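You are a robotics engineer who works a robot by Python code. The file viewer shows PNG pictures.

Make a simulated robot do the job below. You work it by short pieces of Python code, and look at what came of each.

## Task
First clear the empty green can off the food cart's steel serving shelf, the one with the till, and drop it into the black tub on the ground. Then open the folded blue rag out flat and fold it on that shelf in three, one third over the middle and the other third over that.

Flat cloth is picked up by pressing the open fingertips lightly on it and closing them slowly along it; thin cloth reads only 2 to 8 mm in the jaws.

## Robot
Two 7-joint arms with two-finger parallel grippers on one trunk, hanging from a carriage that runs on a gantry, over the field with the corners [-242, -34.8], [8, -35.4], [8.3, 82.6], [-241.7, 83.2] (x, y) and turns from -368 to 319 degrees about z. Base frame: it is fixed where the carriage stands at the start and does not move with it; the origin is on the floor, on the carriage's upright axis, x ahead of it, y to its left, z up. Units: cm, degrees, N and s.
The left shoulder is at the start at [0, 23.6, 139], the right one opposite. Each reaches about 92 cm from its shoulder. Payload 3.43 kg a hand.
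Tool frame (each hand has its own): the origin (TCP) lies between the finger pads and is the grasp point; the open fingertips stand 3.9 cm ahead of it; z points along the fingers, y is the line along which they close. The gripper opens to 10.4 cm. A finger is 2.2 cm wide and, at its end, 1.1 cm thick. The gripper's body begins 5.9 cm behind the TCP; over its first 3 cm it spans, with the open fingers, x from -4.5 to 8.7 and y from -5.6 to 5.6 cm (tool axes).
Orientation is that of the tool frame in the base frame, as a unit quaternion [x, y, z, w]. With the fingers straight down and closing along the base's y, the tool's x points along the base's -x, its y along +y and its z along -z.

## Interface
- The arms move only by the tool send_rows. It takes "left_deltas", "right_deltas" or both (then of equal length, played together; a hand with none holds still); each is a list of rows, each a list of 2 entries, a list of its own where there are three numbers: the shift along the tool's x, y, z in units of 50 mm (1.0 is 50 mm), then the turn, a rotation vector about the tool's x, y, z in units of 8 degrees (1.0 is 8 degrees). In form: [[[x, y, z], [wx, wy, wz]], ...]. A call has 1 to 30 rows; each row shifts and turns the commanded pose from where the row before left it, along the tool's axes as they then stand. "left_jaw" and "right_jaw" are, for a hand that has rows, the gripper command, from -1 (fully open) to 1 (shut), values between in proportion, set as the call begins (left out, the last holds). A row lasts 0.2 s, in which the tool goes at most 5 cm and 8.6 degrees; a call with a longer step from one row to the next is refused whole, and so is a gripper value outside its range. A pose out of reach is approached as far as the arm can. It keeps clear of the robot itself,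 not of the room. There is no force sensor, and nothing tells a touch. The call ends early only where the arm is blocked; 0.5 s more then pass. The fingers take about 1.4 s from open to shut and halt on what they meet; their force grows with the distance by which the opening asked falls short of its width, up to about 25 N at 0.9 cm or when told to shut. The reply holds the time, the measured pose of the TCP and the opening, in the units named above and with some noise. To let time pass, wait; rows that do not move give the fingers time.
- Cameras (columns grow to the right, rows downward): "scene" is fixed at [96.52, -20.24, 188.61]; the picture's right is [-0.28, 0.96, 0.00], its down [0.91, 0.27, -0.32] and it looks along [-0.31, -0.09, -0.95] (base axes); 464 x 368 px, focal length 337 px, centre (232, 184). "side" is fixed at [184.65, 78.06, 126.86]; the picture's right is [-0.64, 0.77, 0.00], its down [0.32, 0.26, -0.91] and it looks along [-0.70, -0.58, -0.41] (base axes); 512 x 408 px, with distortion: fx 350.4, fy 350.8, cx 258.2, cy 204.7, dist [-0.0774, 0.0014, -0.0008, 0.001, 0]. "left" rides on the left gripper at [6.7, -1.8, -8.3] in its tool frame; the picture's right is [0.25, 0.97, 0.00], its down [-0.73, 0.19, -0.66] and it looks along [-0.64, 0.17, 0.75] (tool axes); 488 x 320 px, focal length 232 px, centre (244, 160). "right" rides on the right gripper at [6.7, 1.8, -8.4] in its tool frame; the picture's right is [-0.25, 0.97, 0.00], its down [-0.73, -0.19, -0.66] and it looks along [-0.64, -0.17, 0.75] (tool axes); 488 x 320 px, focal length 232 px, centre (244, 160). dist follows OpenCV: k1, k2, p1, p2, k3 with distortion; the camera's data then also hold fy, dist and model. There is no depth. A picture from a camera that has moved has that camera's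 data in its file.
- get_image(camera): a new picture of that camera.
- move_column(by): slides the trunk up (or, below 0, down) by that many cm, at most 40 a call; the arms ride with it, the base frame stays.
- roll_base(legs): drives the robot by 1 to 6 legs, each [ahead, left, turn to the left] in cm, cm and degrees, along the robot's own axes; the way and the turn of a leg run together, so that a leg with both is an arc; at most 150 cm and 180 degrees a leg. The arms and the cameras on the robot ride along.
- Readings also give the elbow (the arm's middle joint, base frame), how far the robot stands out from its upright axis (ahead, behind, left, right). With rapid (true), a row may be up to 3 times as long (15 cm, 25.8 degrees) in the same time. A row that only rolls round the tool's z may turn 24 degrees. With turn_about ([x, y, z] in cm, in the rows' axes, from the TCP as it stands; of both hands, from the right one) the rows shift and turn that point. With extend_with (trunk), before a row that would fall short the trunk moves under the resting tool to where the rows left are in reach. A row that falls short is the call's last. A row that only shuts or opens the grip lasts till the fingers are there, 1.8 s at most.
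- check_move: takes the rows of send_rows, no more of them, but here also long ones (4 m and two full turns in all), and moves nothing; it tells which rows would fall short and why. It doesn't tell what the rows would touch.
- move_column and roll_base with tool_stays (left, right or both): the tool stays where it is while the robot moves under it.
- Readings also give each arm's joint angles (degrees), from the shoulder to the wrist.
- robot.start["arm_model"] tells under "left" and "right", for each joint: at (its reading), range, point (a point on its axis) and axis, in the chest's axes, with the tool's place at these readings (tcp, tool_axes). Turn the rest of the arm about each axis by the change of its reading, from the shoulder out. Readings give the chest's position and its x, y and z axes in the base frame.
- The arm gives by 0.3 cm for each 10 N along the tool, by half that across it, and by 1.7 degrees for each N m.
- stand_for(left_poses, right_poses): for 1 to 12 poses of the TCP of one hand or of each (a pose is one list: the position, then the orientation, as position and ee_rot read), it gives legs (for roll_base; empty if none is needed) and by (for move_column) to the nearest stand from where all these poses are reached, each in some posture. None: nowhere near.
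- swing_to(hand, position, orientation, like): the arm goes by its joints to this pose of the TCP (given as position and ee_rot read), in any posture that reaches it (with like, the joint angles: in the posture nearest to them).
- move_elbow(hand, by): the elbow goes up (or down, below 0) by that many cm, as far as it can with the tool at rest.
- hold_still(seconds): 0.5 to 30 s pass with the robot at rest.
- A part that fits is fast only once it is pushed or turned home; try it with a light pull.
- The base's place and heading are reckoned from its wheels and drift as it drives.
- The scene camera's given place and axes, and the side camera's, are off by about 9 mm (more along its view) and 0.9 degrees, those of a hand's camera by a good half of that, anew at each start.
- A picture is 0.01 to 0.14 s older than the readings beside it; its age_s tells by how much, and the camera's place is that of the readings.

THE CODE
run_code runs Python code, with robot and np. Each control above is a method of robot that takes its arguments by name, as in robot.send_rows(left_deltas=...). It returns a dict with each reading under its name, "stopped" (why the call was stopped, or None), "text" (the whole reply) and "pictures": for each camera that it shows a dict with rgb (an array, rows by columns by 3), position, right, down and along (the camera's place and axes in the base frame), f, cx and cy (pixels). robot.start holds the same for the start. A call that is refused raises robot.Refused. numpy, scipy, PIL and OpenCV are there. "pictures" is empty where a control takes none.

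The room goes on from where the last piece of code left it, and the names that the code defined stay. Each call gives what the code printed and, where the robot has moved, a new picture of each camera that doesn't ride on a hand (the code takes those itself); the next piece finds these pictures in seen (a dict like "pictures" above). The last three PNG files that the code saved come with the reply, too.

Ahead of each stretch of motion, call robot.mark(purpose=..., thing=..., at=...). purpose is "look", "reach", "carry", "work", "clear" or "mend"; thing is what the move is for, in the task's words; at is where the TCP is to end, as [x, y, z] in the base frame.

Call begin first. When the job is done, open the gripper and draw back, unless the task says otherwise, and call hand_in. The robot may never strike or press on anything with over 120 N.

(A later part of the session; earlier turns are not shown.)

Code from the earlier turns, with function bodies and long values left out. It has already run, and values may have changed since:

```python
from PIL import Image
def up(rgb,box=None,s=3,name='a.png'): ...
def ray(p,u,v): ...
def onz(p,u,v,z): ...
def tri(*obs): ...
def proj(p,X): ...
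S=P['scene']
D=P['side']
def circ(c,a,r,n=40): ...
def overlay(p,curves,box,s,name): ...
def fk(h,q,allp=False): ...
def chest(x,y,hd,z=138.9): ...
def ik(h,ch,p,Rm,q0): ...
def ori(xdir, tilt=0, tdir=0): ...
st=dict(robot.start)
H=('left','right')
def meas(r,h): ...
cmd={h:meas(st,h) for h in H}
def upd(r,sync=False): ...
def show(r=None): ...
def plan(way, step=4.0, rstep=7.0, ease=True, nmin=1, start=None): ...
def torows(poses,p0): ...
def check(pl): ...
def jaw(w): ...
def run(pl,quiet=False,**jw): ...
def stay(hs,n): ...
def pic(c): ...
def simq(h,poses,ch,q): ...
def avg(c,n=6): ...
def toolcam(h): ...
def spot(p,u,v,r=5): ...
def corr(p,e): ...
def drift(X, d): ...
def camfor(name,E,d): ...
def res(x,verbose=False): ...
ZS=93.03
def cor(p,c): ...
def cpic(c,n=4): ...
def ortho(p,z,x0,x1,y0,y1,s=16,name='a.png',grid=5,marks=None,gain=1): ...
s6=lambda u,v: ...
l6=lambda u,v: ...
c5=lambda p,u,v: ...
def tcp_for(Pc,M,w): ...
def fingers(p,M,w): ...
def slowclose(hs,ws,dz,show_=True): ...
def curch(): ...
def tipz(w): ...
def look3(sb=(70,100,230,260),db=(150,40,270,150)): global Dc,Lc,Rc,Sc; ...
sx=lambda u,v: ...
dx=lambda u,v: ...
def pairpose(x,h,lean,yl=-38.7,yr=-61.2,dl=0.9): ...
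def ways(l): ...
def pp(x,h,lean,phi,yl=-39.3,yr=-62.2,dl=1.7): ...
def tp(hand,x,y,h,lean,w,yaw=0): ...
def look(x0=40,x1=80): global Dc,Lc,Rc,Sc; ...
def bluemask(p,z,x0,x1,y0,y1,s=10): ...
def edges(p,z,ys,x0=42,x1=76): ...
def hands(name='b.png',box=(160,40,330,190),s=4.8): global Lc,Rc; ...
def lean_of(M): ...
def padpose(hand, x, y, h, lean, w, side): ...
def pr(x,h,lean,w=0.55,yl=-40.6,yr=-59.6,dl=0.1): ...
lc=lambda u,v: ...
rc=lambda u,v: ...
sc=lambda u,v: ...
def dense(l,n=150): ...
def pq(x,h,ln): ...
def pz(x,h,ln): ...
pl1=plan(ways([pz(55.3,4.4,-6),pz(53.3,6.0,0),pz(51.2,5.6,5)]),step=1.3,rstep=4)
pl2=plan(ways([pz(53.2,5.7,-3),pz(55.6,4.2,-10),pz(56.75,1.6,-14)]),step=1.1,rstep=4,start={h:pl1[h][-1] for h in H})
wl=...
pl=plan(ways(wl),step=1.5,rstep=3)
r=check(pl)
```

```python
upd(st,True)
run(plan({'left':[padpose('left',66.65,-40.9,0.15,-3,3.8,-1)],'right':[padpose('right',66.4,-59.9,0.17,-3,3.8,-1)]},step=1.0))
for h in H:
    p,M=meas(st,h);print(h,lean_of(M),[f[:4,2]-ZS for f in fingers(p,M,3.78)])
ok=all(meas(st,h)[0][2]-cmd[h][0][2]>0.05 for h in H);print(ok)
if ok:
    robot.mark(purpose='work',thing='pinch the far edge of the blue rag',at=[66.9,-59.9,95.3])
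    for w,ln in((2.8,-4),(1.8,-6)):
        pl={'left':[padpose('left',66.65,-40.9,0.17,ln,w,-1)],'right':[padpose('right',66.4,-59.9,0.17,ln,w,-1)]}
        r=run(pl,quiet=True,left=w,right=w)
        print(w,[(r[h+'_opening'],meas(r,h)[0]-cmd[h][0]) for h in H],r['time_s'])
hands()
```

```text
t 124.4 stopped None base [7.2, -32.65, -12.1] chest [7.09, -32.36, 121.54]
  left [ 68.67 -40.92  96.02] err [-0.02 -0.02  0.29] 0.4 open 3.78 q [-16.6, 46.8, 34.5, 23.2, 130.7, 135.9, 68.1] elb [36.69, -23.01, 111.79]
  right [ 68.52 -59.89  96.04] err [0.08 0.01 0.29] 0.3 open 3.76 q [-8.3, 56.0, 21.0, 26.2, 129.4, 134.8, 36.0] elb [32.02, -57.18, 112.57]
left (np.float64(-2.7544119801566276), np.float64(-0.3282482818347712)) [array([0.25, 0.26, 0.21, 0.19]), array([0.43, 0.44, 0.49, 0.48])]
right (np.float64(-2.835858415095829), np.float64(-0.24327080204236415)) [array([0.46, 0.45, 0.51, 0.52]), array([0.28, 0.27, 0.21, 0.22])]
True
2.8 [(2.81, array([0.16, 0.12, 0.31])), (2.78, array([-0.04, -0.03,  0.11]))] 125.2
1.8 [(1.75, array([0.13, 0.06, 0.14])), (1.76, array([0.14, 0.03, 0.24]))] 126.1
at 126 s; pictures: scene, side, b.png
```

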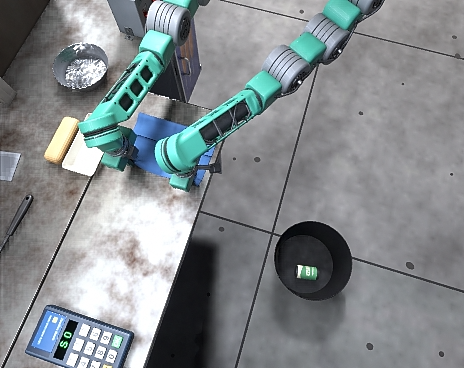

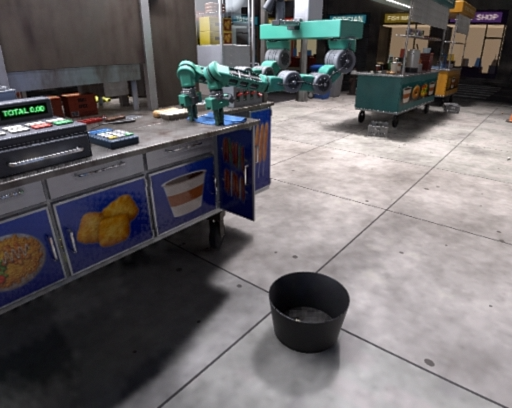

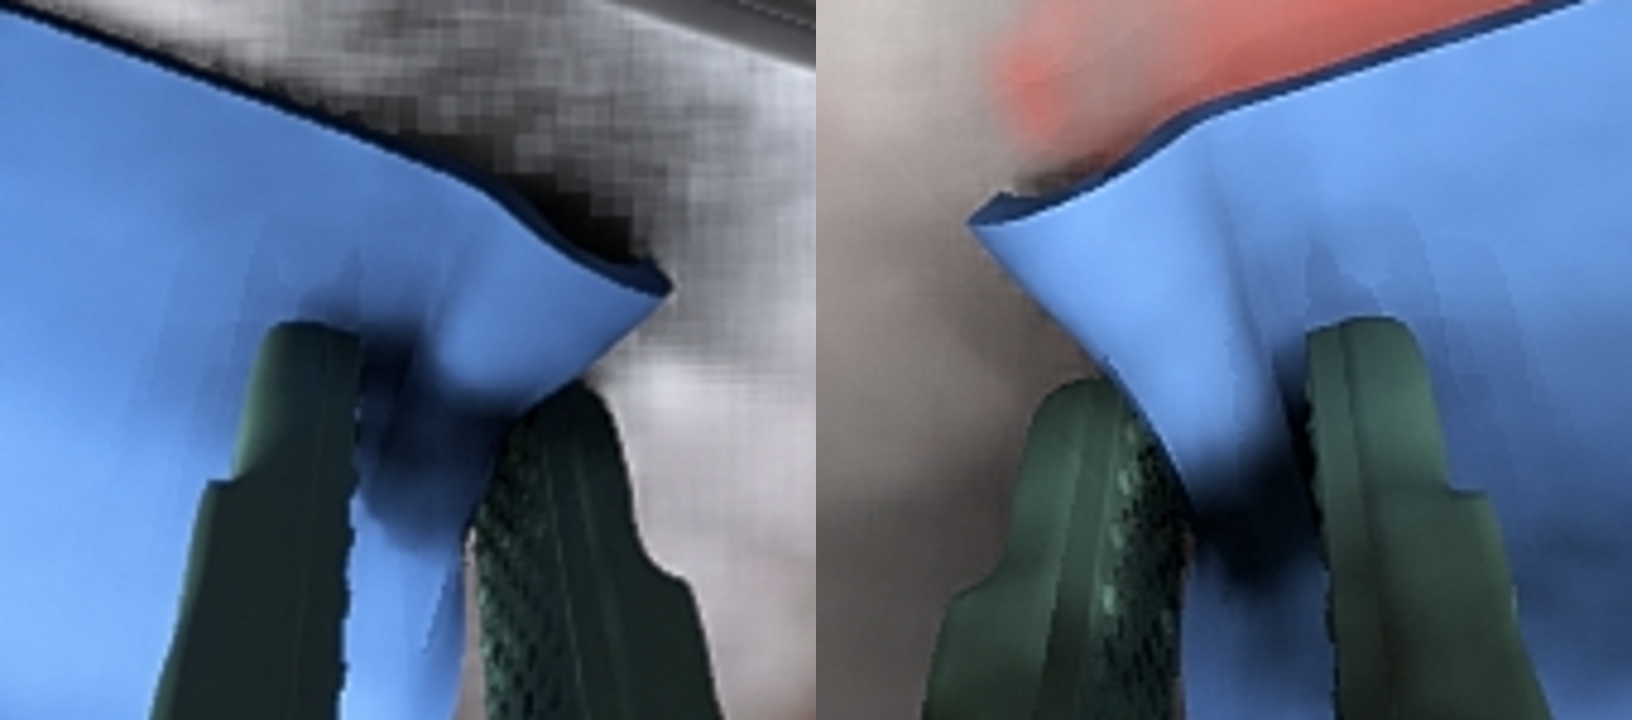

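```python
run({'left':[padpose('left',66.65,-40.9,0.2,-7,0.6,-1)],'right':[padpose('right',66.4,-59.9,0.2,-7,0.6,-1)]},left=0,right=0)
arc=[{'left':tp('left',x+d,-40.9,h,ln,0.5),'right':tp('right',x,-59.9,h,ln,0.5)} for x,h,ln,d in[(65.3,2.3,-5,.25),(63.2,5.2,2,.2),(60.1,6.2,10,.15),(57.1,4.6,18,.1),(55.7,2.35,24,0)]]
pl=plan(ways(arc),step=1.2,rstep=3)
r=check(pl)
if 'every row is in reach' in r['text'] and min(st['left_opening'],st['right_opening'])>0.2:
    robot.mark(purpose='work',thing='fold the far third of the blue rag over the first',at=pl['right'][-1][0].tolist())
    run(pl)
    hands(box=(130,20,370,200),s=3.5)
    Sc=cpic('scene',3);ortho(Sc,ZS+0.8,44,70,-68,-33,28,'a.png');edges(Sc,ZS+0.8,[-62,-59.6,-56,-53,-50,-47,-44,-40.6,-38],x0=46)
```

```text
t 127.3 stopped None base [7.2, -32.65, -12.1] chest [7.09, -32.38, 121.53]
  left [ 67.31 -40.91  95.44] err [ 0.11 -0.01  0.2 ] 0.5 open 0.52 q [-16.6, 46.3, 35.8, 21.1, 129.9, 139.9, 65.7] elb [36.86, -22.59, 111.84]
  right [ 67.   -59.87  95.46] err [0.05 0.03 0.22] 0.2 open 0.71 q [-8.2, 55.9, 22.8, 22.9, 126.0, 139.6, 32.6] elb [31.95, -57.53, 113.06]
16 rows: every row is in reach
t 130.9 stopped None base [7.2, -32.65, -12.1] chest [6.96, -32.37, 121.22]
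  left [ 54.63 -40.63  97.08] err [-0.24  0.27 -0.17] 0.4 open 0.42 q [-30.7, -12.3, 70.8, 63.3, 117.3, 129.0, 80.0] elb [21.06, -17.49, 100.35]
  right [ 54.74 -59.64  97.33] err [-0.13  0.26  0.08] 0.2 open 0.59 q [-6.3, -8.8, 56.1, 80.1, 135.1, 130.3, 38.1] elb [14.03, -56.65, 96.93]
-62 55.4 60.5 | -59.6 53.8 60.6 | -56 51.6 60.7 | -53 51.6 60.8 | -50 51.7 60.8 | -47 46.0 60.9 | -44 46.0 60.9 | -40.6 55.8 60.9 | -38 52.5 61.0 |
at 131 s; pictures: scene, side, b.png, a.png
```

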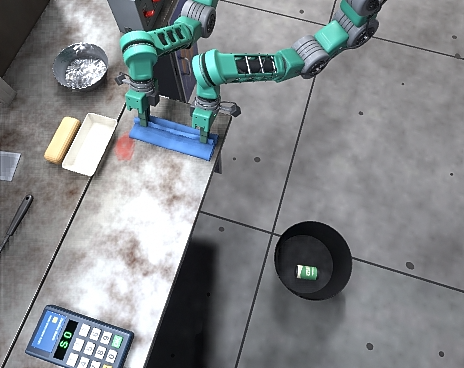

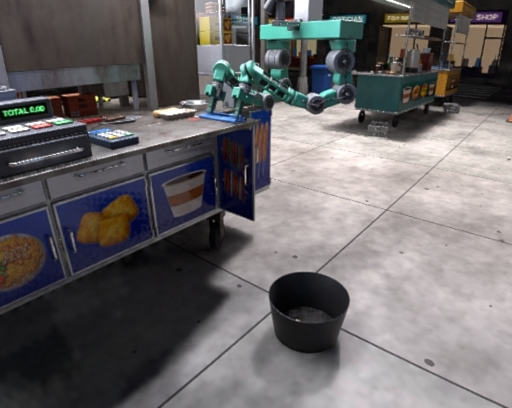

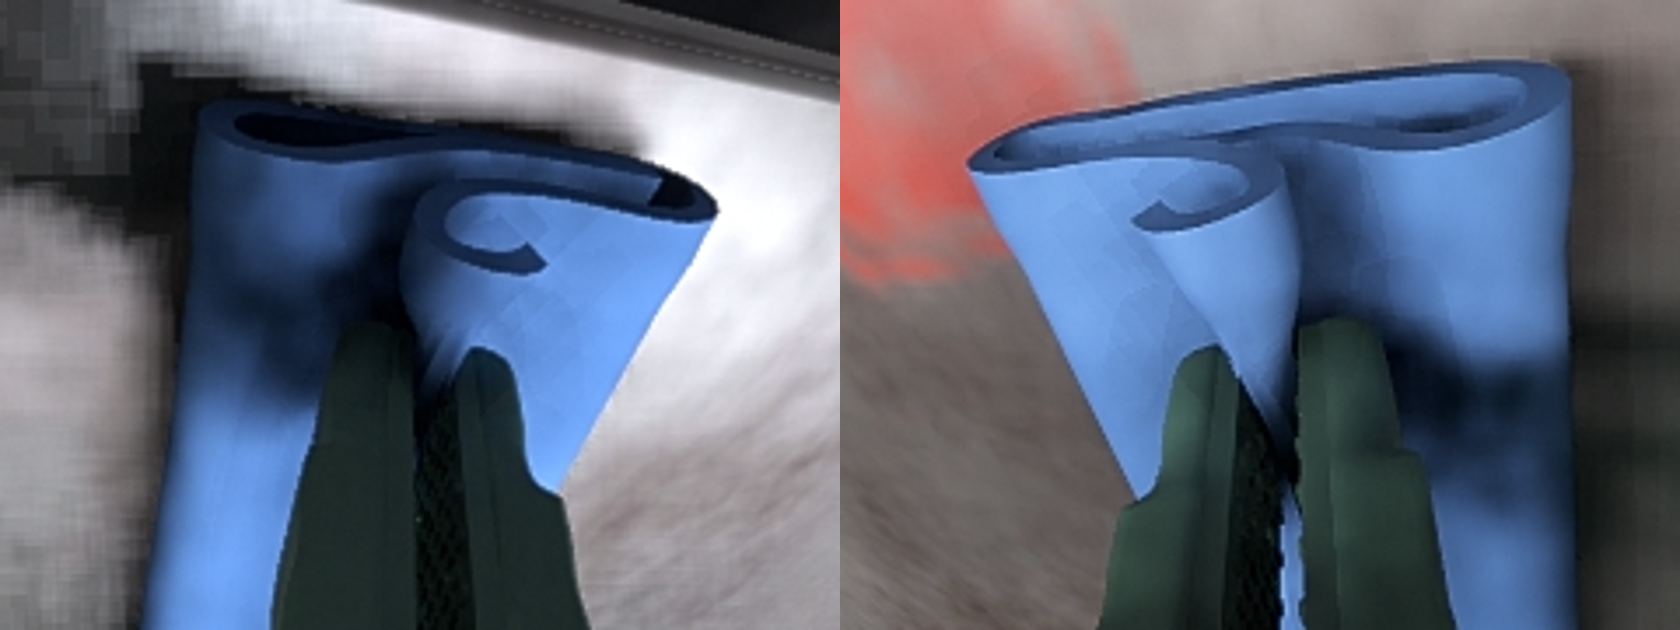

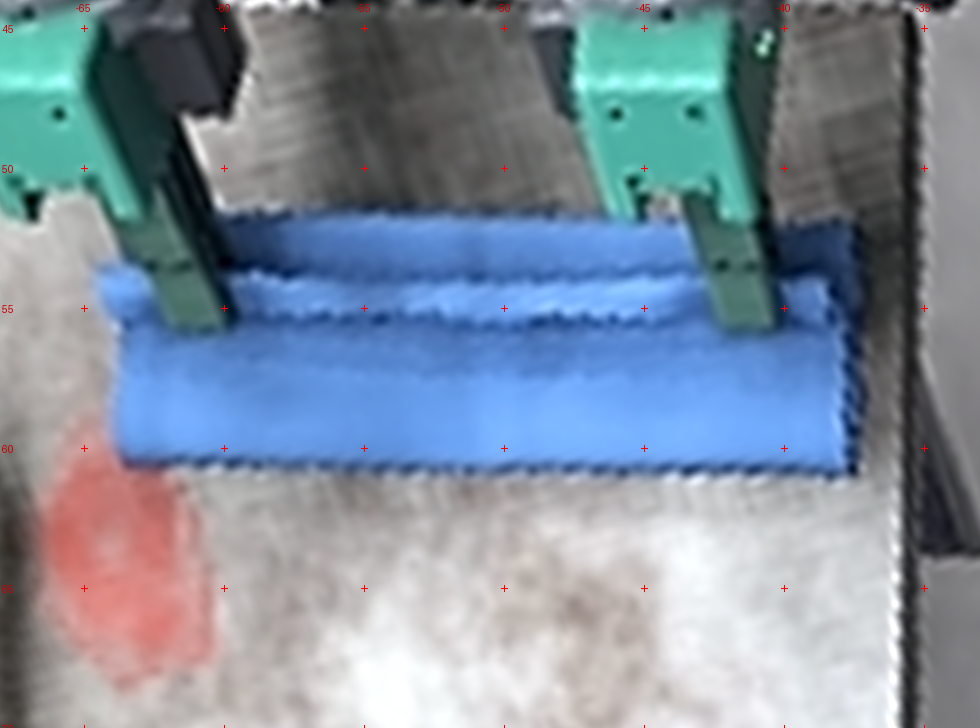

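```python
run(plan({'left':[tp('left',54.85,-40.65,2.45,26,0.5)],'right':[tp('right',54.8,-59.65,2.3,26,0.5)]},step=1.0),quiet=True)
pl=plan({'left':[tp('left',52.5,-40.65,3.6,17,3.8)],'right':[tp('right',52.45,-59.65,3.45,17,3.8)]},step=1.0,rstep=3.2,ease=False)
robot.mark(purpose='clear',thing='second fold of the blue rag',at=pl['right'][-1][0].tolist())
run(pl,left=3.8,right=3.8)
hands(box=(130,20,390,220),s=3.2)
Sc=cpic('scene',3);ortho(Sc,ZS+1.2,44,70,-68,-33,28,'a.png');edges(Sc,ZS+0.8,[-62,-59.6,-56,-53,-50,-47,-44,-40.6,-38],x0=48)
```

```text
t 133.7 stopped None base [7.19, -32.65, -12.1] chest [6.96, -32.38, 121.22]
  left [ 51.7  -40.58  99.08] err [-0.02  0.07 -0.09] 0.3 open 3.77 q [-31.1, -14.4, 78.8, 59.1, 111.5, 143.1, 71.5] elb [21.08, -17.83, 102.12]
  right [ 51.65 -59.43  99.13] err [-0.02  0.22  0.11] 0.2 open 3.78 q [-6.5, -12.8, 66.1, 75.8, 123.2, 146.1, 26.8] elb [13.72, -56.6, 98.81]
-62 53.0 59.7 | -59.6 51.1 59.8 | -56 50.6 60.0 | -53 50.5 60.1 | -50 50.5 60.1 | -47 50.5 60.2 | -44 50.6 60.2 | -40.6 53.2 60.1 | -38 50.5 60.2 |
at 134 s; pictures: scene, side, b.png, a.png
```

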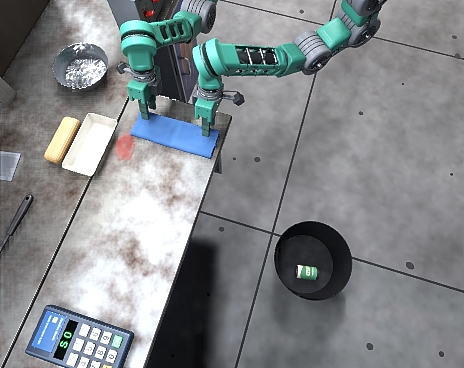

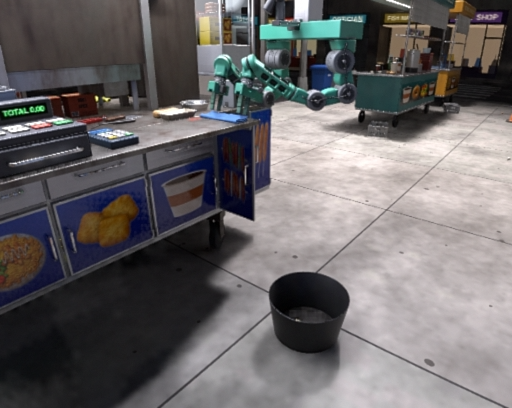

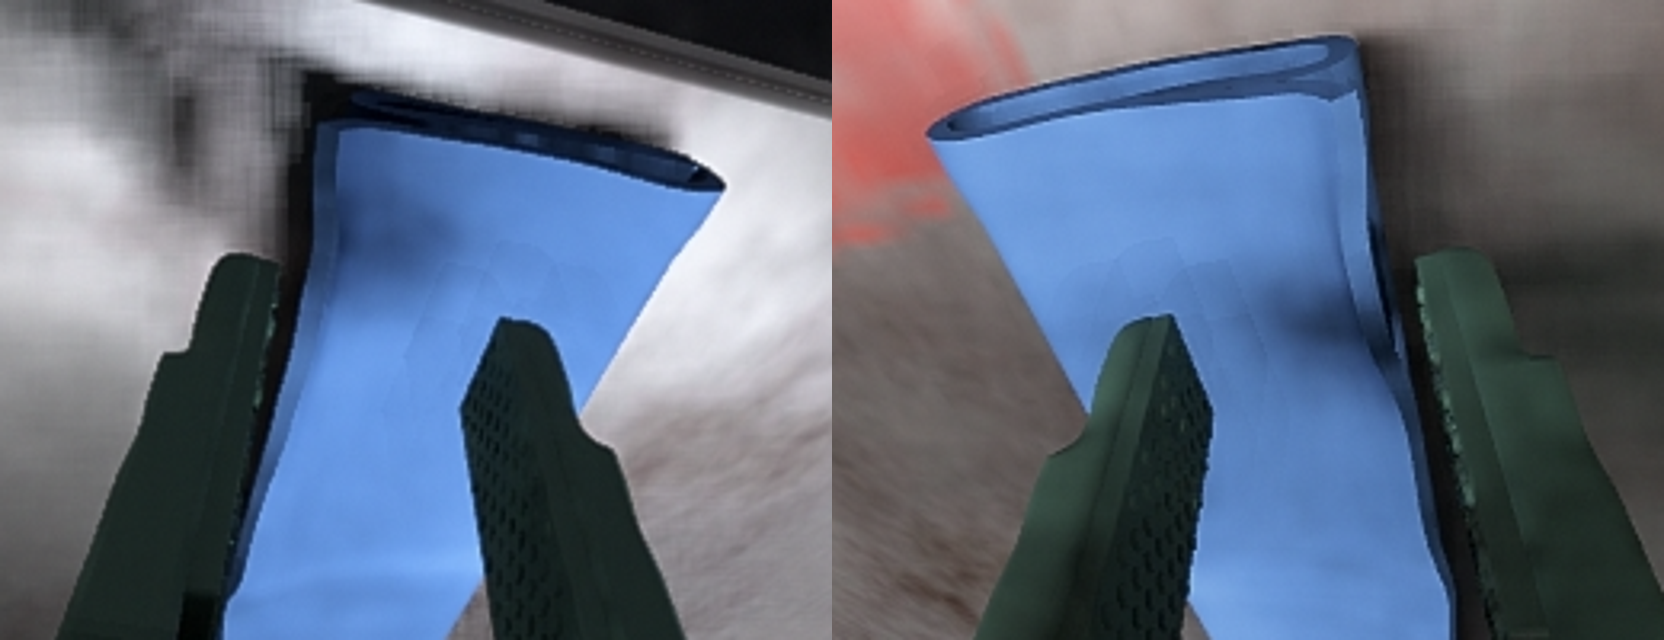

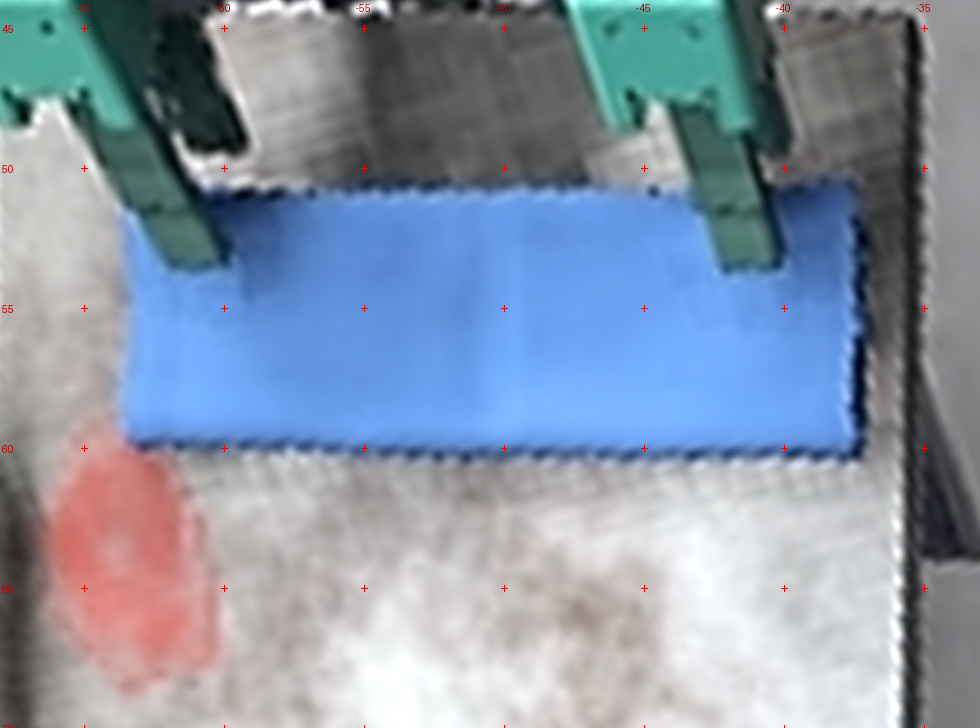

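```python
def tq(hand,x,y,z,ln): return (np.array([x,y,z]),ori(90 if hand=='left' else 270,ln,0))
pl=plan({'left':[tq('left',50.5,-39.5,105,22),tq('left',47,-35,115,34)],'right':[tq('right',50.5,-59.5,105,22),tq('right',47,-59.5,115,34)]},step=3.2,rstep=5)
r=check(pl)
if 'every row is in reach' in r['text']:
    robot.mark(purpose='clear',thing='folded blue rag',at=[47,-59.5,115])
    run(pl,left=10.4,right=10.4)
    r=robot.hold_still(seconds=3);upd(r)
    Sc=cpic('scene',6);Dc=cpic('side',6);Lc=cpic('left',3);Rc=cpic('right',3)
    ortho(Sc,ZS+1.2,42,70,-68,-33,28,'a.png');edges(Sc,ZS+1.2,[-62,-59.6,-56,-53,-50,-47,-44,-40.6,-38],x0=48)
    up(Dc['rgb'],(170,95,270,140),12,'b.png')
    i1=up(Lc['rgb'],None,1.7,'c.png');i2=up(Rc['rgb'],None,1.7,'c.png')
    im=Image.new('RGB',(i1.width*2,i1.height));im.paste(i1,(0,0));im.paste(i2,(i1.width,0));im.save('c.png')
```

```text
7 rows: every row is in reach
t 135.6 stopped None base [7.2, -32.65, -12.1] chest [7.16, -32.43, 121.41]
  left [ 47.   -34.8  114.97] err [ 0.    0.2  -0.03] 0.3 open 10.41 q [-36.2, -24.5, 92.0, 77.5, 79.1, 162.3, 46.2] elb [18.41, -16.68, 103.96]
  right [ 47.06 -59.49 115.14] err [0.06 0.01 0.14] 0.2 open 10.37 q [-4.9, -20.7, 84.7, 84.9, 119.3, 154.1, 20.8] elb [12.66, -56.9, 102.67]
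-62 50.4 59.9 | -59.6 50.7 60.0 | -56 50.8 60.2 | -53 50.8 60.3 | -50 50.7 60.3 | -47 50.6 60.3 | -44 50.8 60.4 | -40.6 50.6 60.3 | -38 50.4 60.4 |
at 139 s; pictures: scene, side, a.png, b.png, c.png
```

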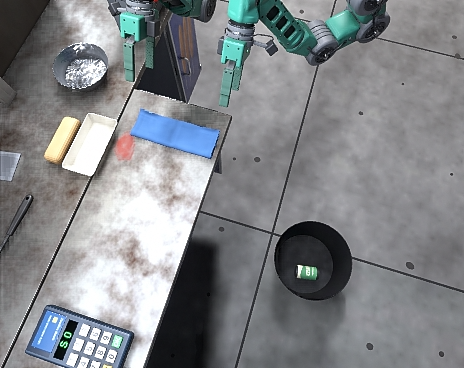

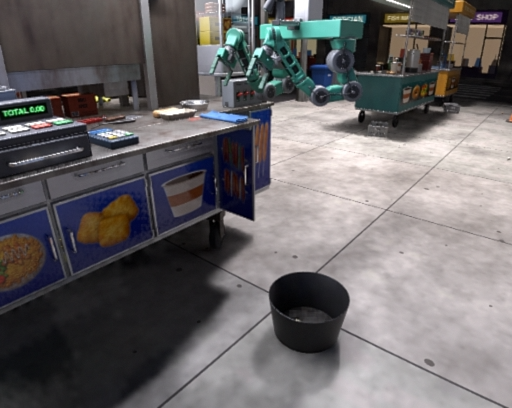

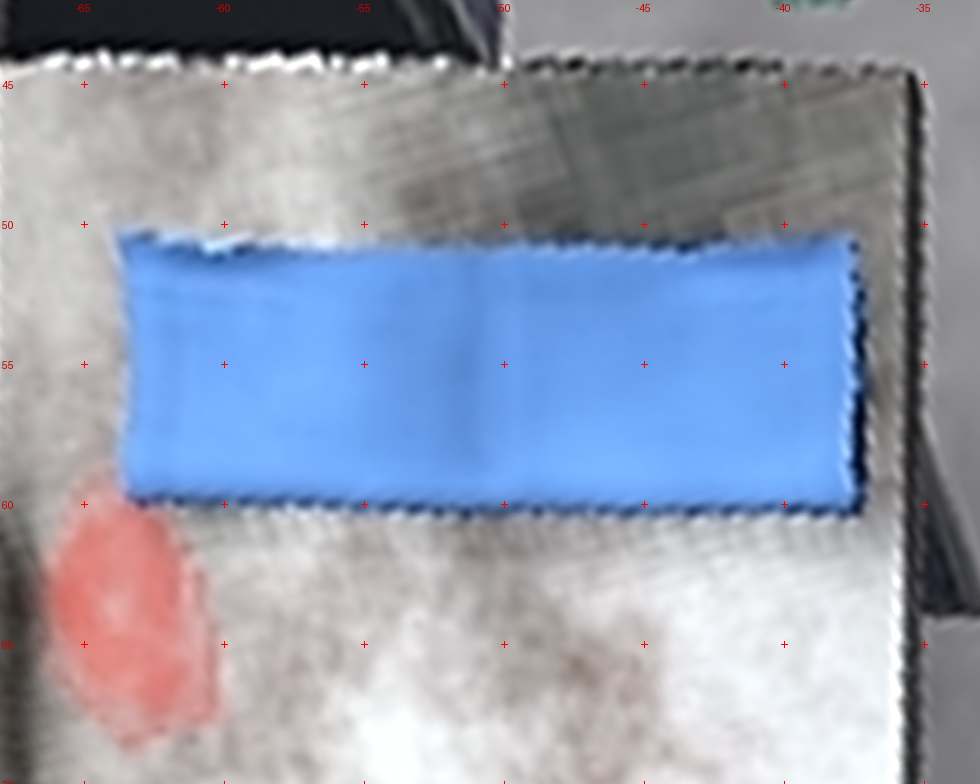

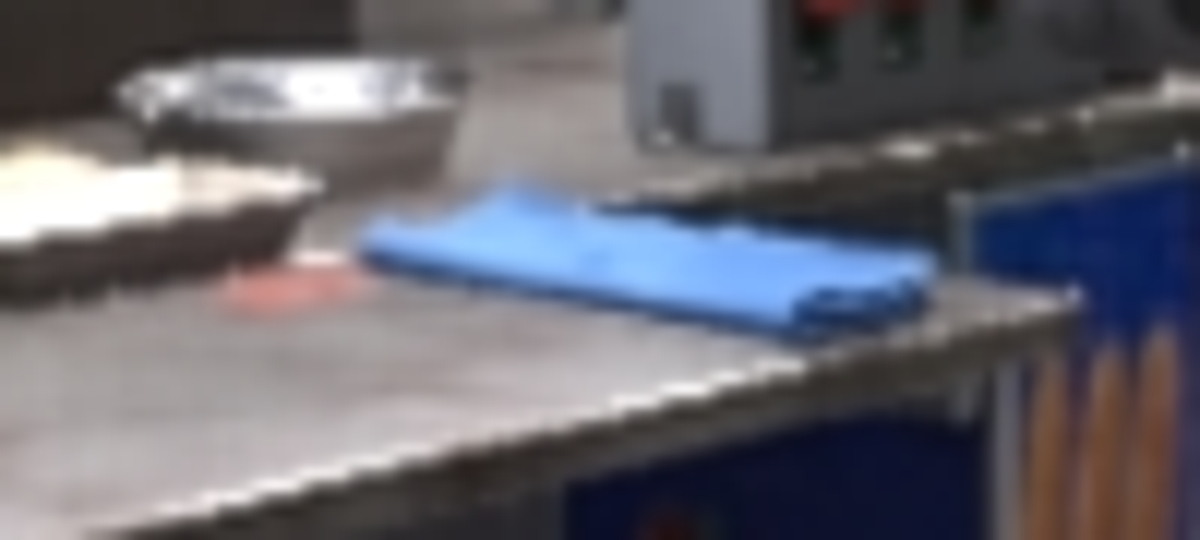

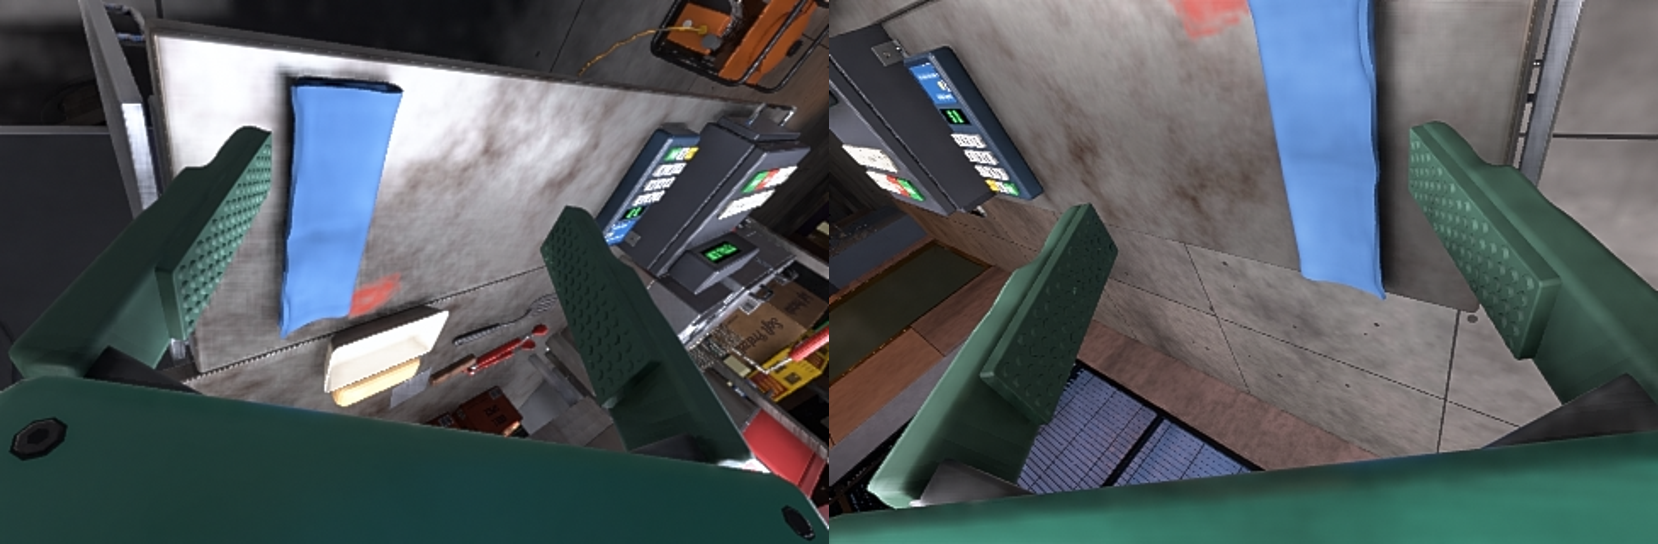

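```python
def so(u,v): return (Sc,*proj(Sc,[42+v/28,-68+u/28,ZS+1.2])[0])
print('hem corner front',tri((Lc,293/1.7,86/1.7),so(852,237),(Rc,(1384-829)/1.7,297/1.7),(Dc,170+935/12,95+255/12)))
print('hem corner back',tri((Lc,283/1.7,338/1.7),so(120,233),(Dc,170+510/12,95+182/12)))
print('fold2 front',tri((Lc,403/1.7,92/1.7),so(852,512),(Dc,170+795/12,95+308/12)))
print('fold2 back',tri((Lc,351/1.7,315/1.7),so(122,497),(Dc,170+358/12,95+240/12)))
a=np.asarray(S['rgb']).astype(float);b=np.asarray(Sc['rgb']).astype(float)
im=np.concatenate([a,b,np.clip(np.abs(a-b*a.mean()/b.mean())*3,0,255)],1);up(im,None,1.2,'a.png')
i1=up(D['rgb'],(190,60,290,230),4.5,'b.png');i2=up(Dc['rgb'],(190,60,290,230),4.5,'b.png')
im=Image.new('RGB',(i1.width*2,i1.height));im.paste(i1,(0,0));im.paste(i2,(i1.width,0));im.save('b.png')
up(Lc['rgb'],(150,30,260,210),6,'c.png')
```

```text
hem corner front (array([ 51.  , -37.43,  95.39]), [0.15, 0.09, 0.23, 0.22])
hem corner back (array([ 51.16, -62.69,  96.17]), [0.02, 0.16, 0.15])
fold2 front (array([ 60.11, -37.4 ,  94.67]), [0.15, 0.34, 0.36])
fold2 back (array([ 59.84, -63.41,  94.9 ]), [0.31, 0.18, 0.25])
at 139 s; pictures: a.png, b.png, c.png
```

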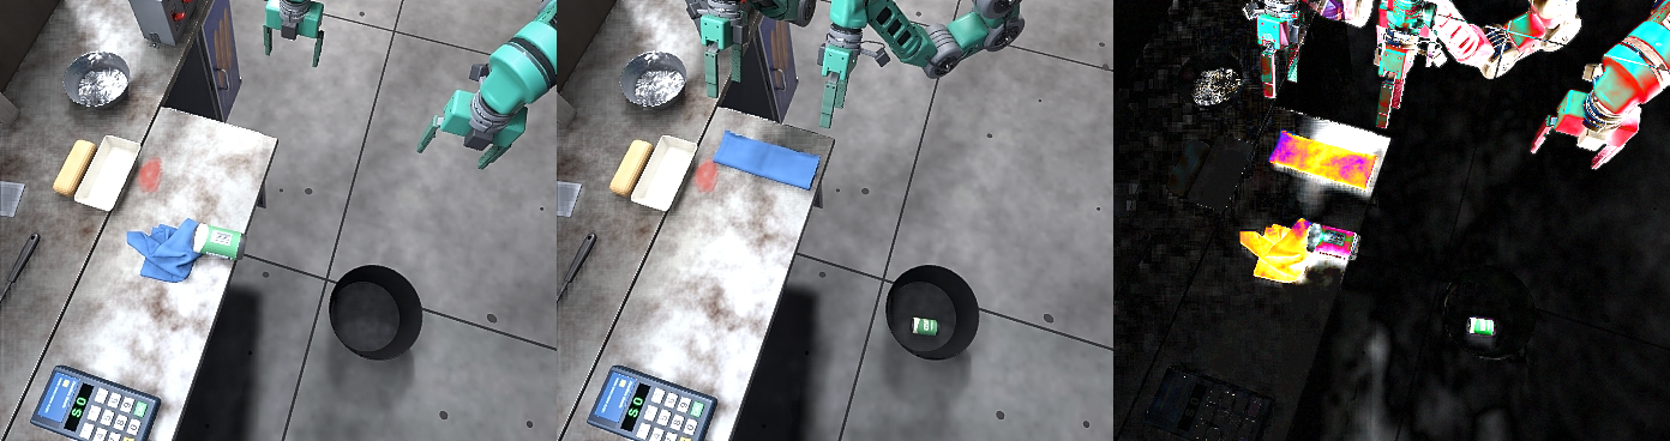

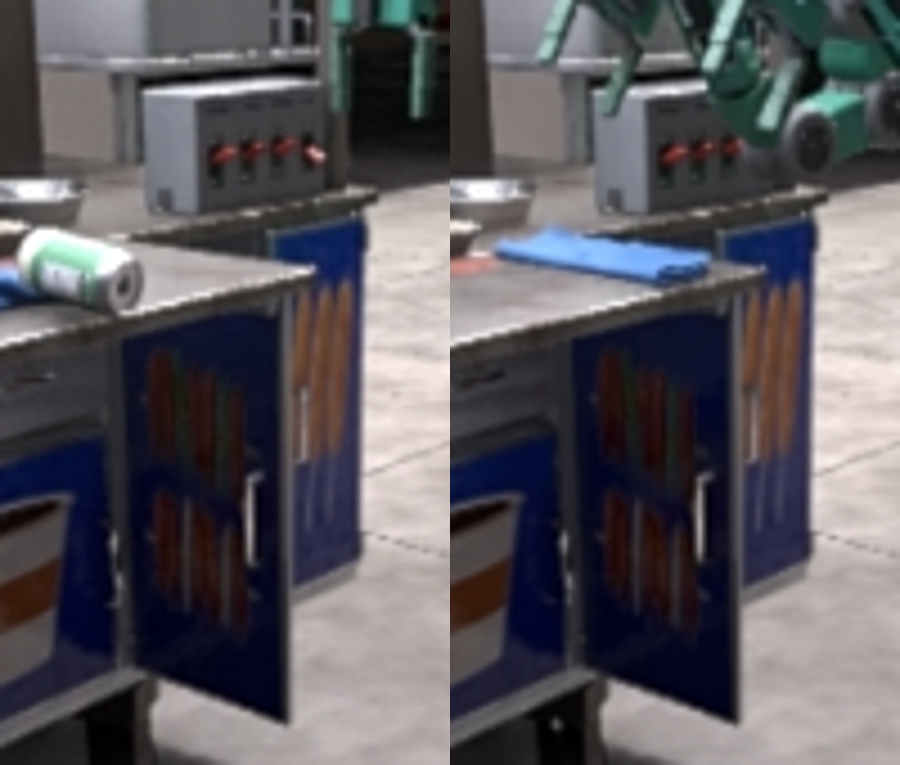

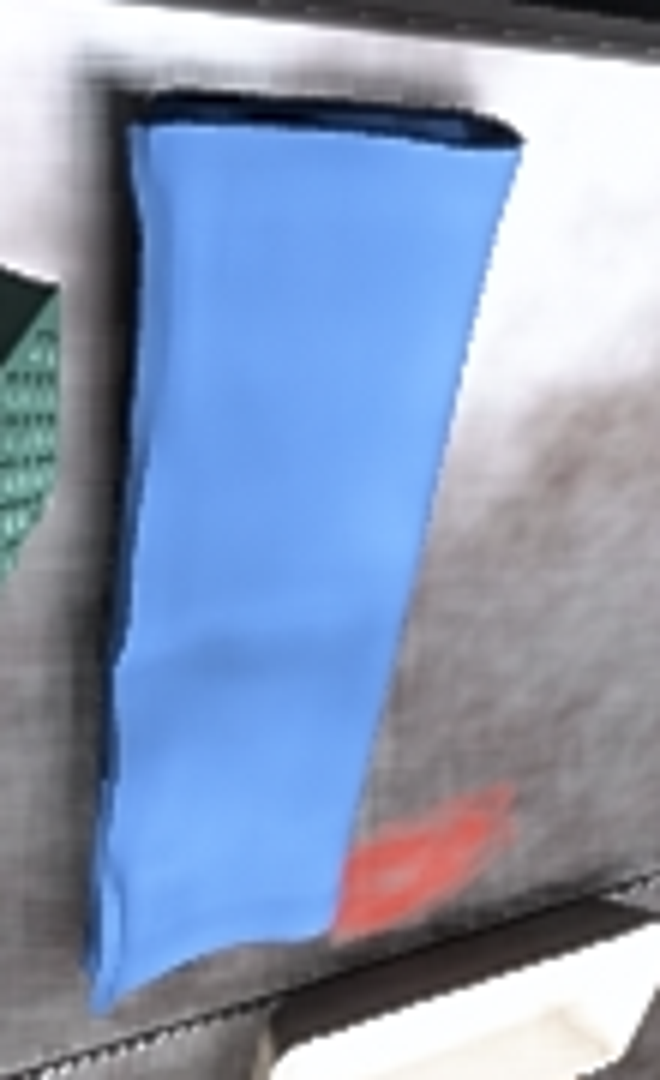

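```python
Dold,Lold=Dc,Lc
r=robot.hold_still(seconds=10);upd(r)
Sc=cpic('scene',6);Dc=cpic('side',6);Lc=cpic('left',3)
edges(Sc,ZS+1.2,[-62,-59.6,-56,-53,-50,-47,-44,-40.6,-38],x0=48)
i1=up(Dold['rgb'],(195,105,255,128),14,'a.png');i2=up(Dc['rgb'],(195,105,255,128),14,'a.png')
im=Image.new('RGB',(i1.width,i1.height*2));im.paste(i1,(0,0));im.paste(i2,(0,i1.height));im.save('a.png')
i1=up(Lold['rgb'],(150,150,230,210),8,'b.png');i2=up(Lc['rgb'],(150,150,230,210),8,'b.png')
im=Image.new('RGB',(i1.width*2,i1.height));im.paste(i1,(0,0));im.paste(i2,(i1.width,0));im.save('b.png')
```

```text
-62 50.4 59.9 | -59.6 50.7 60.0 | -56 50.8 60.1 | -53 50.8 60.3 | -50 50.7 60.3 | -47 50.6 60.3 | -44 50.8 60.3 | -40.6 50.6 60.3 | -38 50.4 60.4 |
at 149 s; pictures: scene, side, a.png, b.png
```

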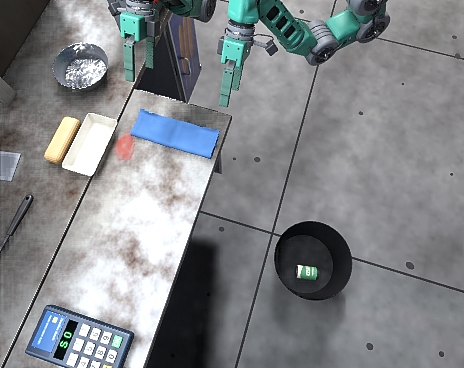

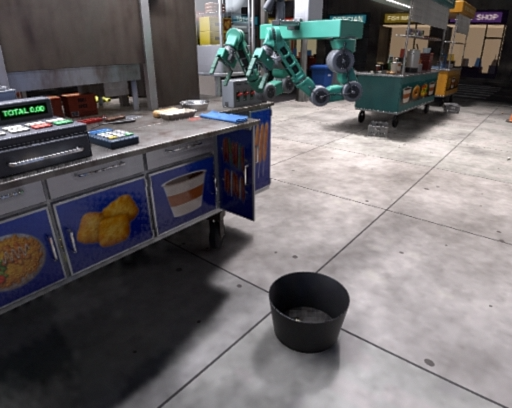

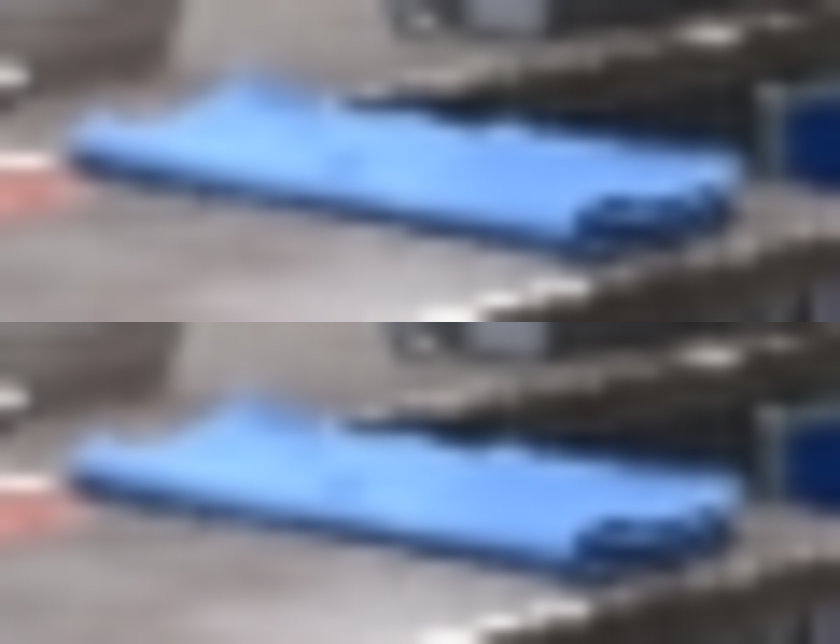

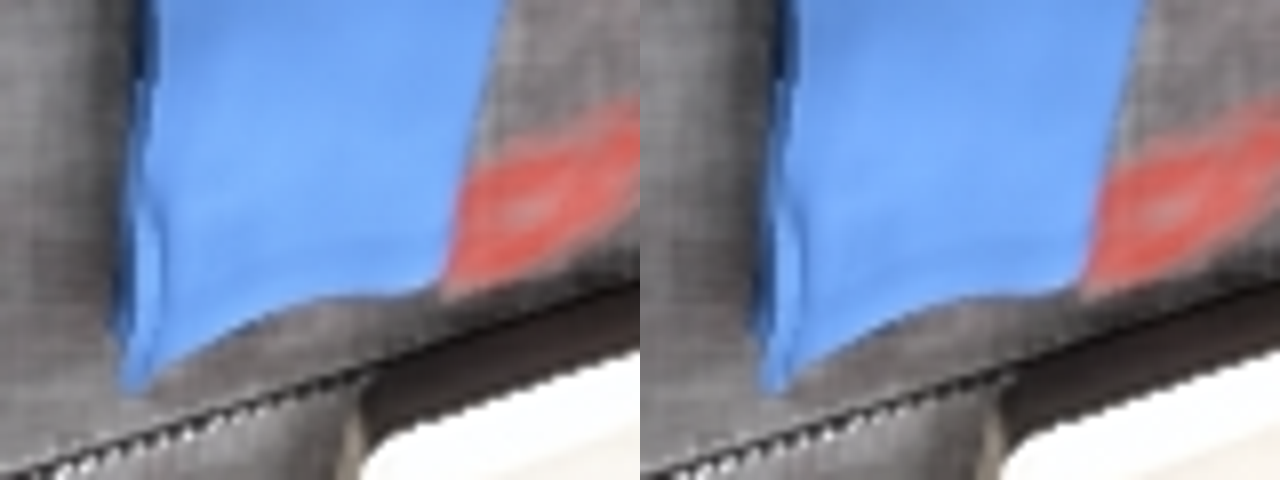

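Request:
hand_in()

```text
Handed in.
```

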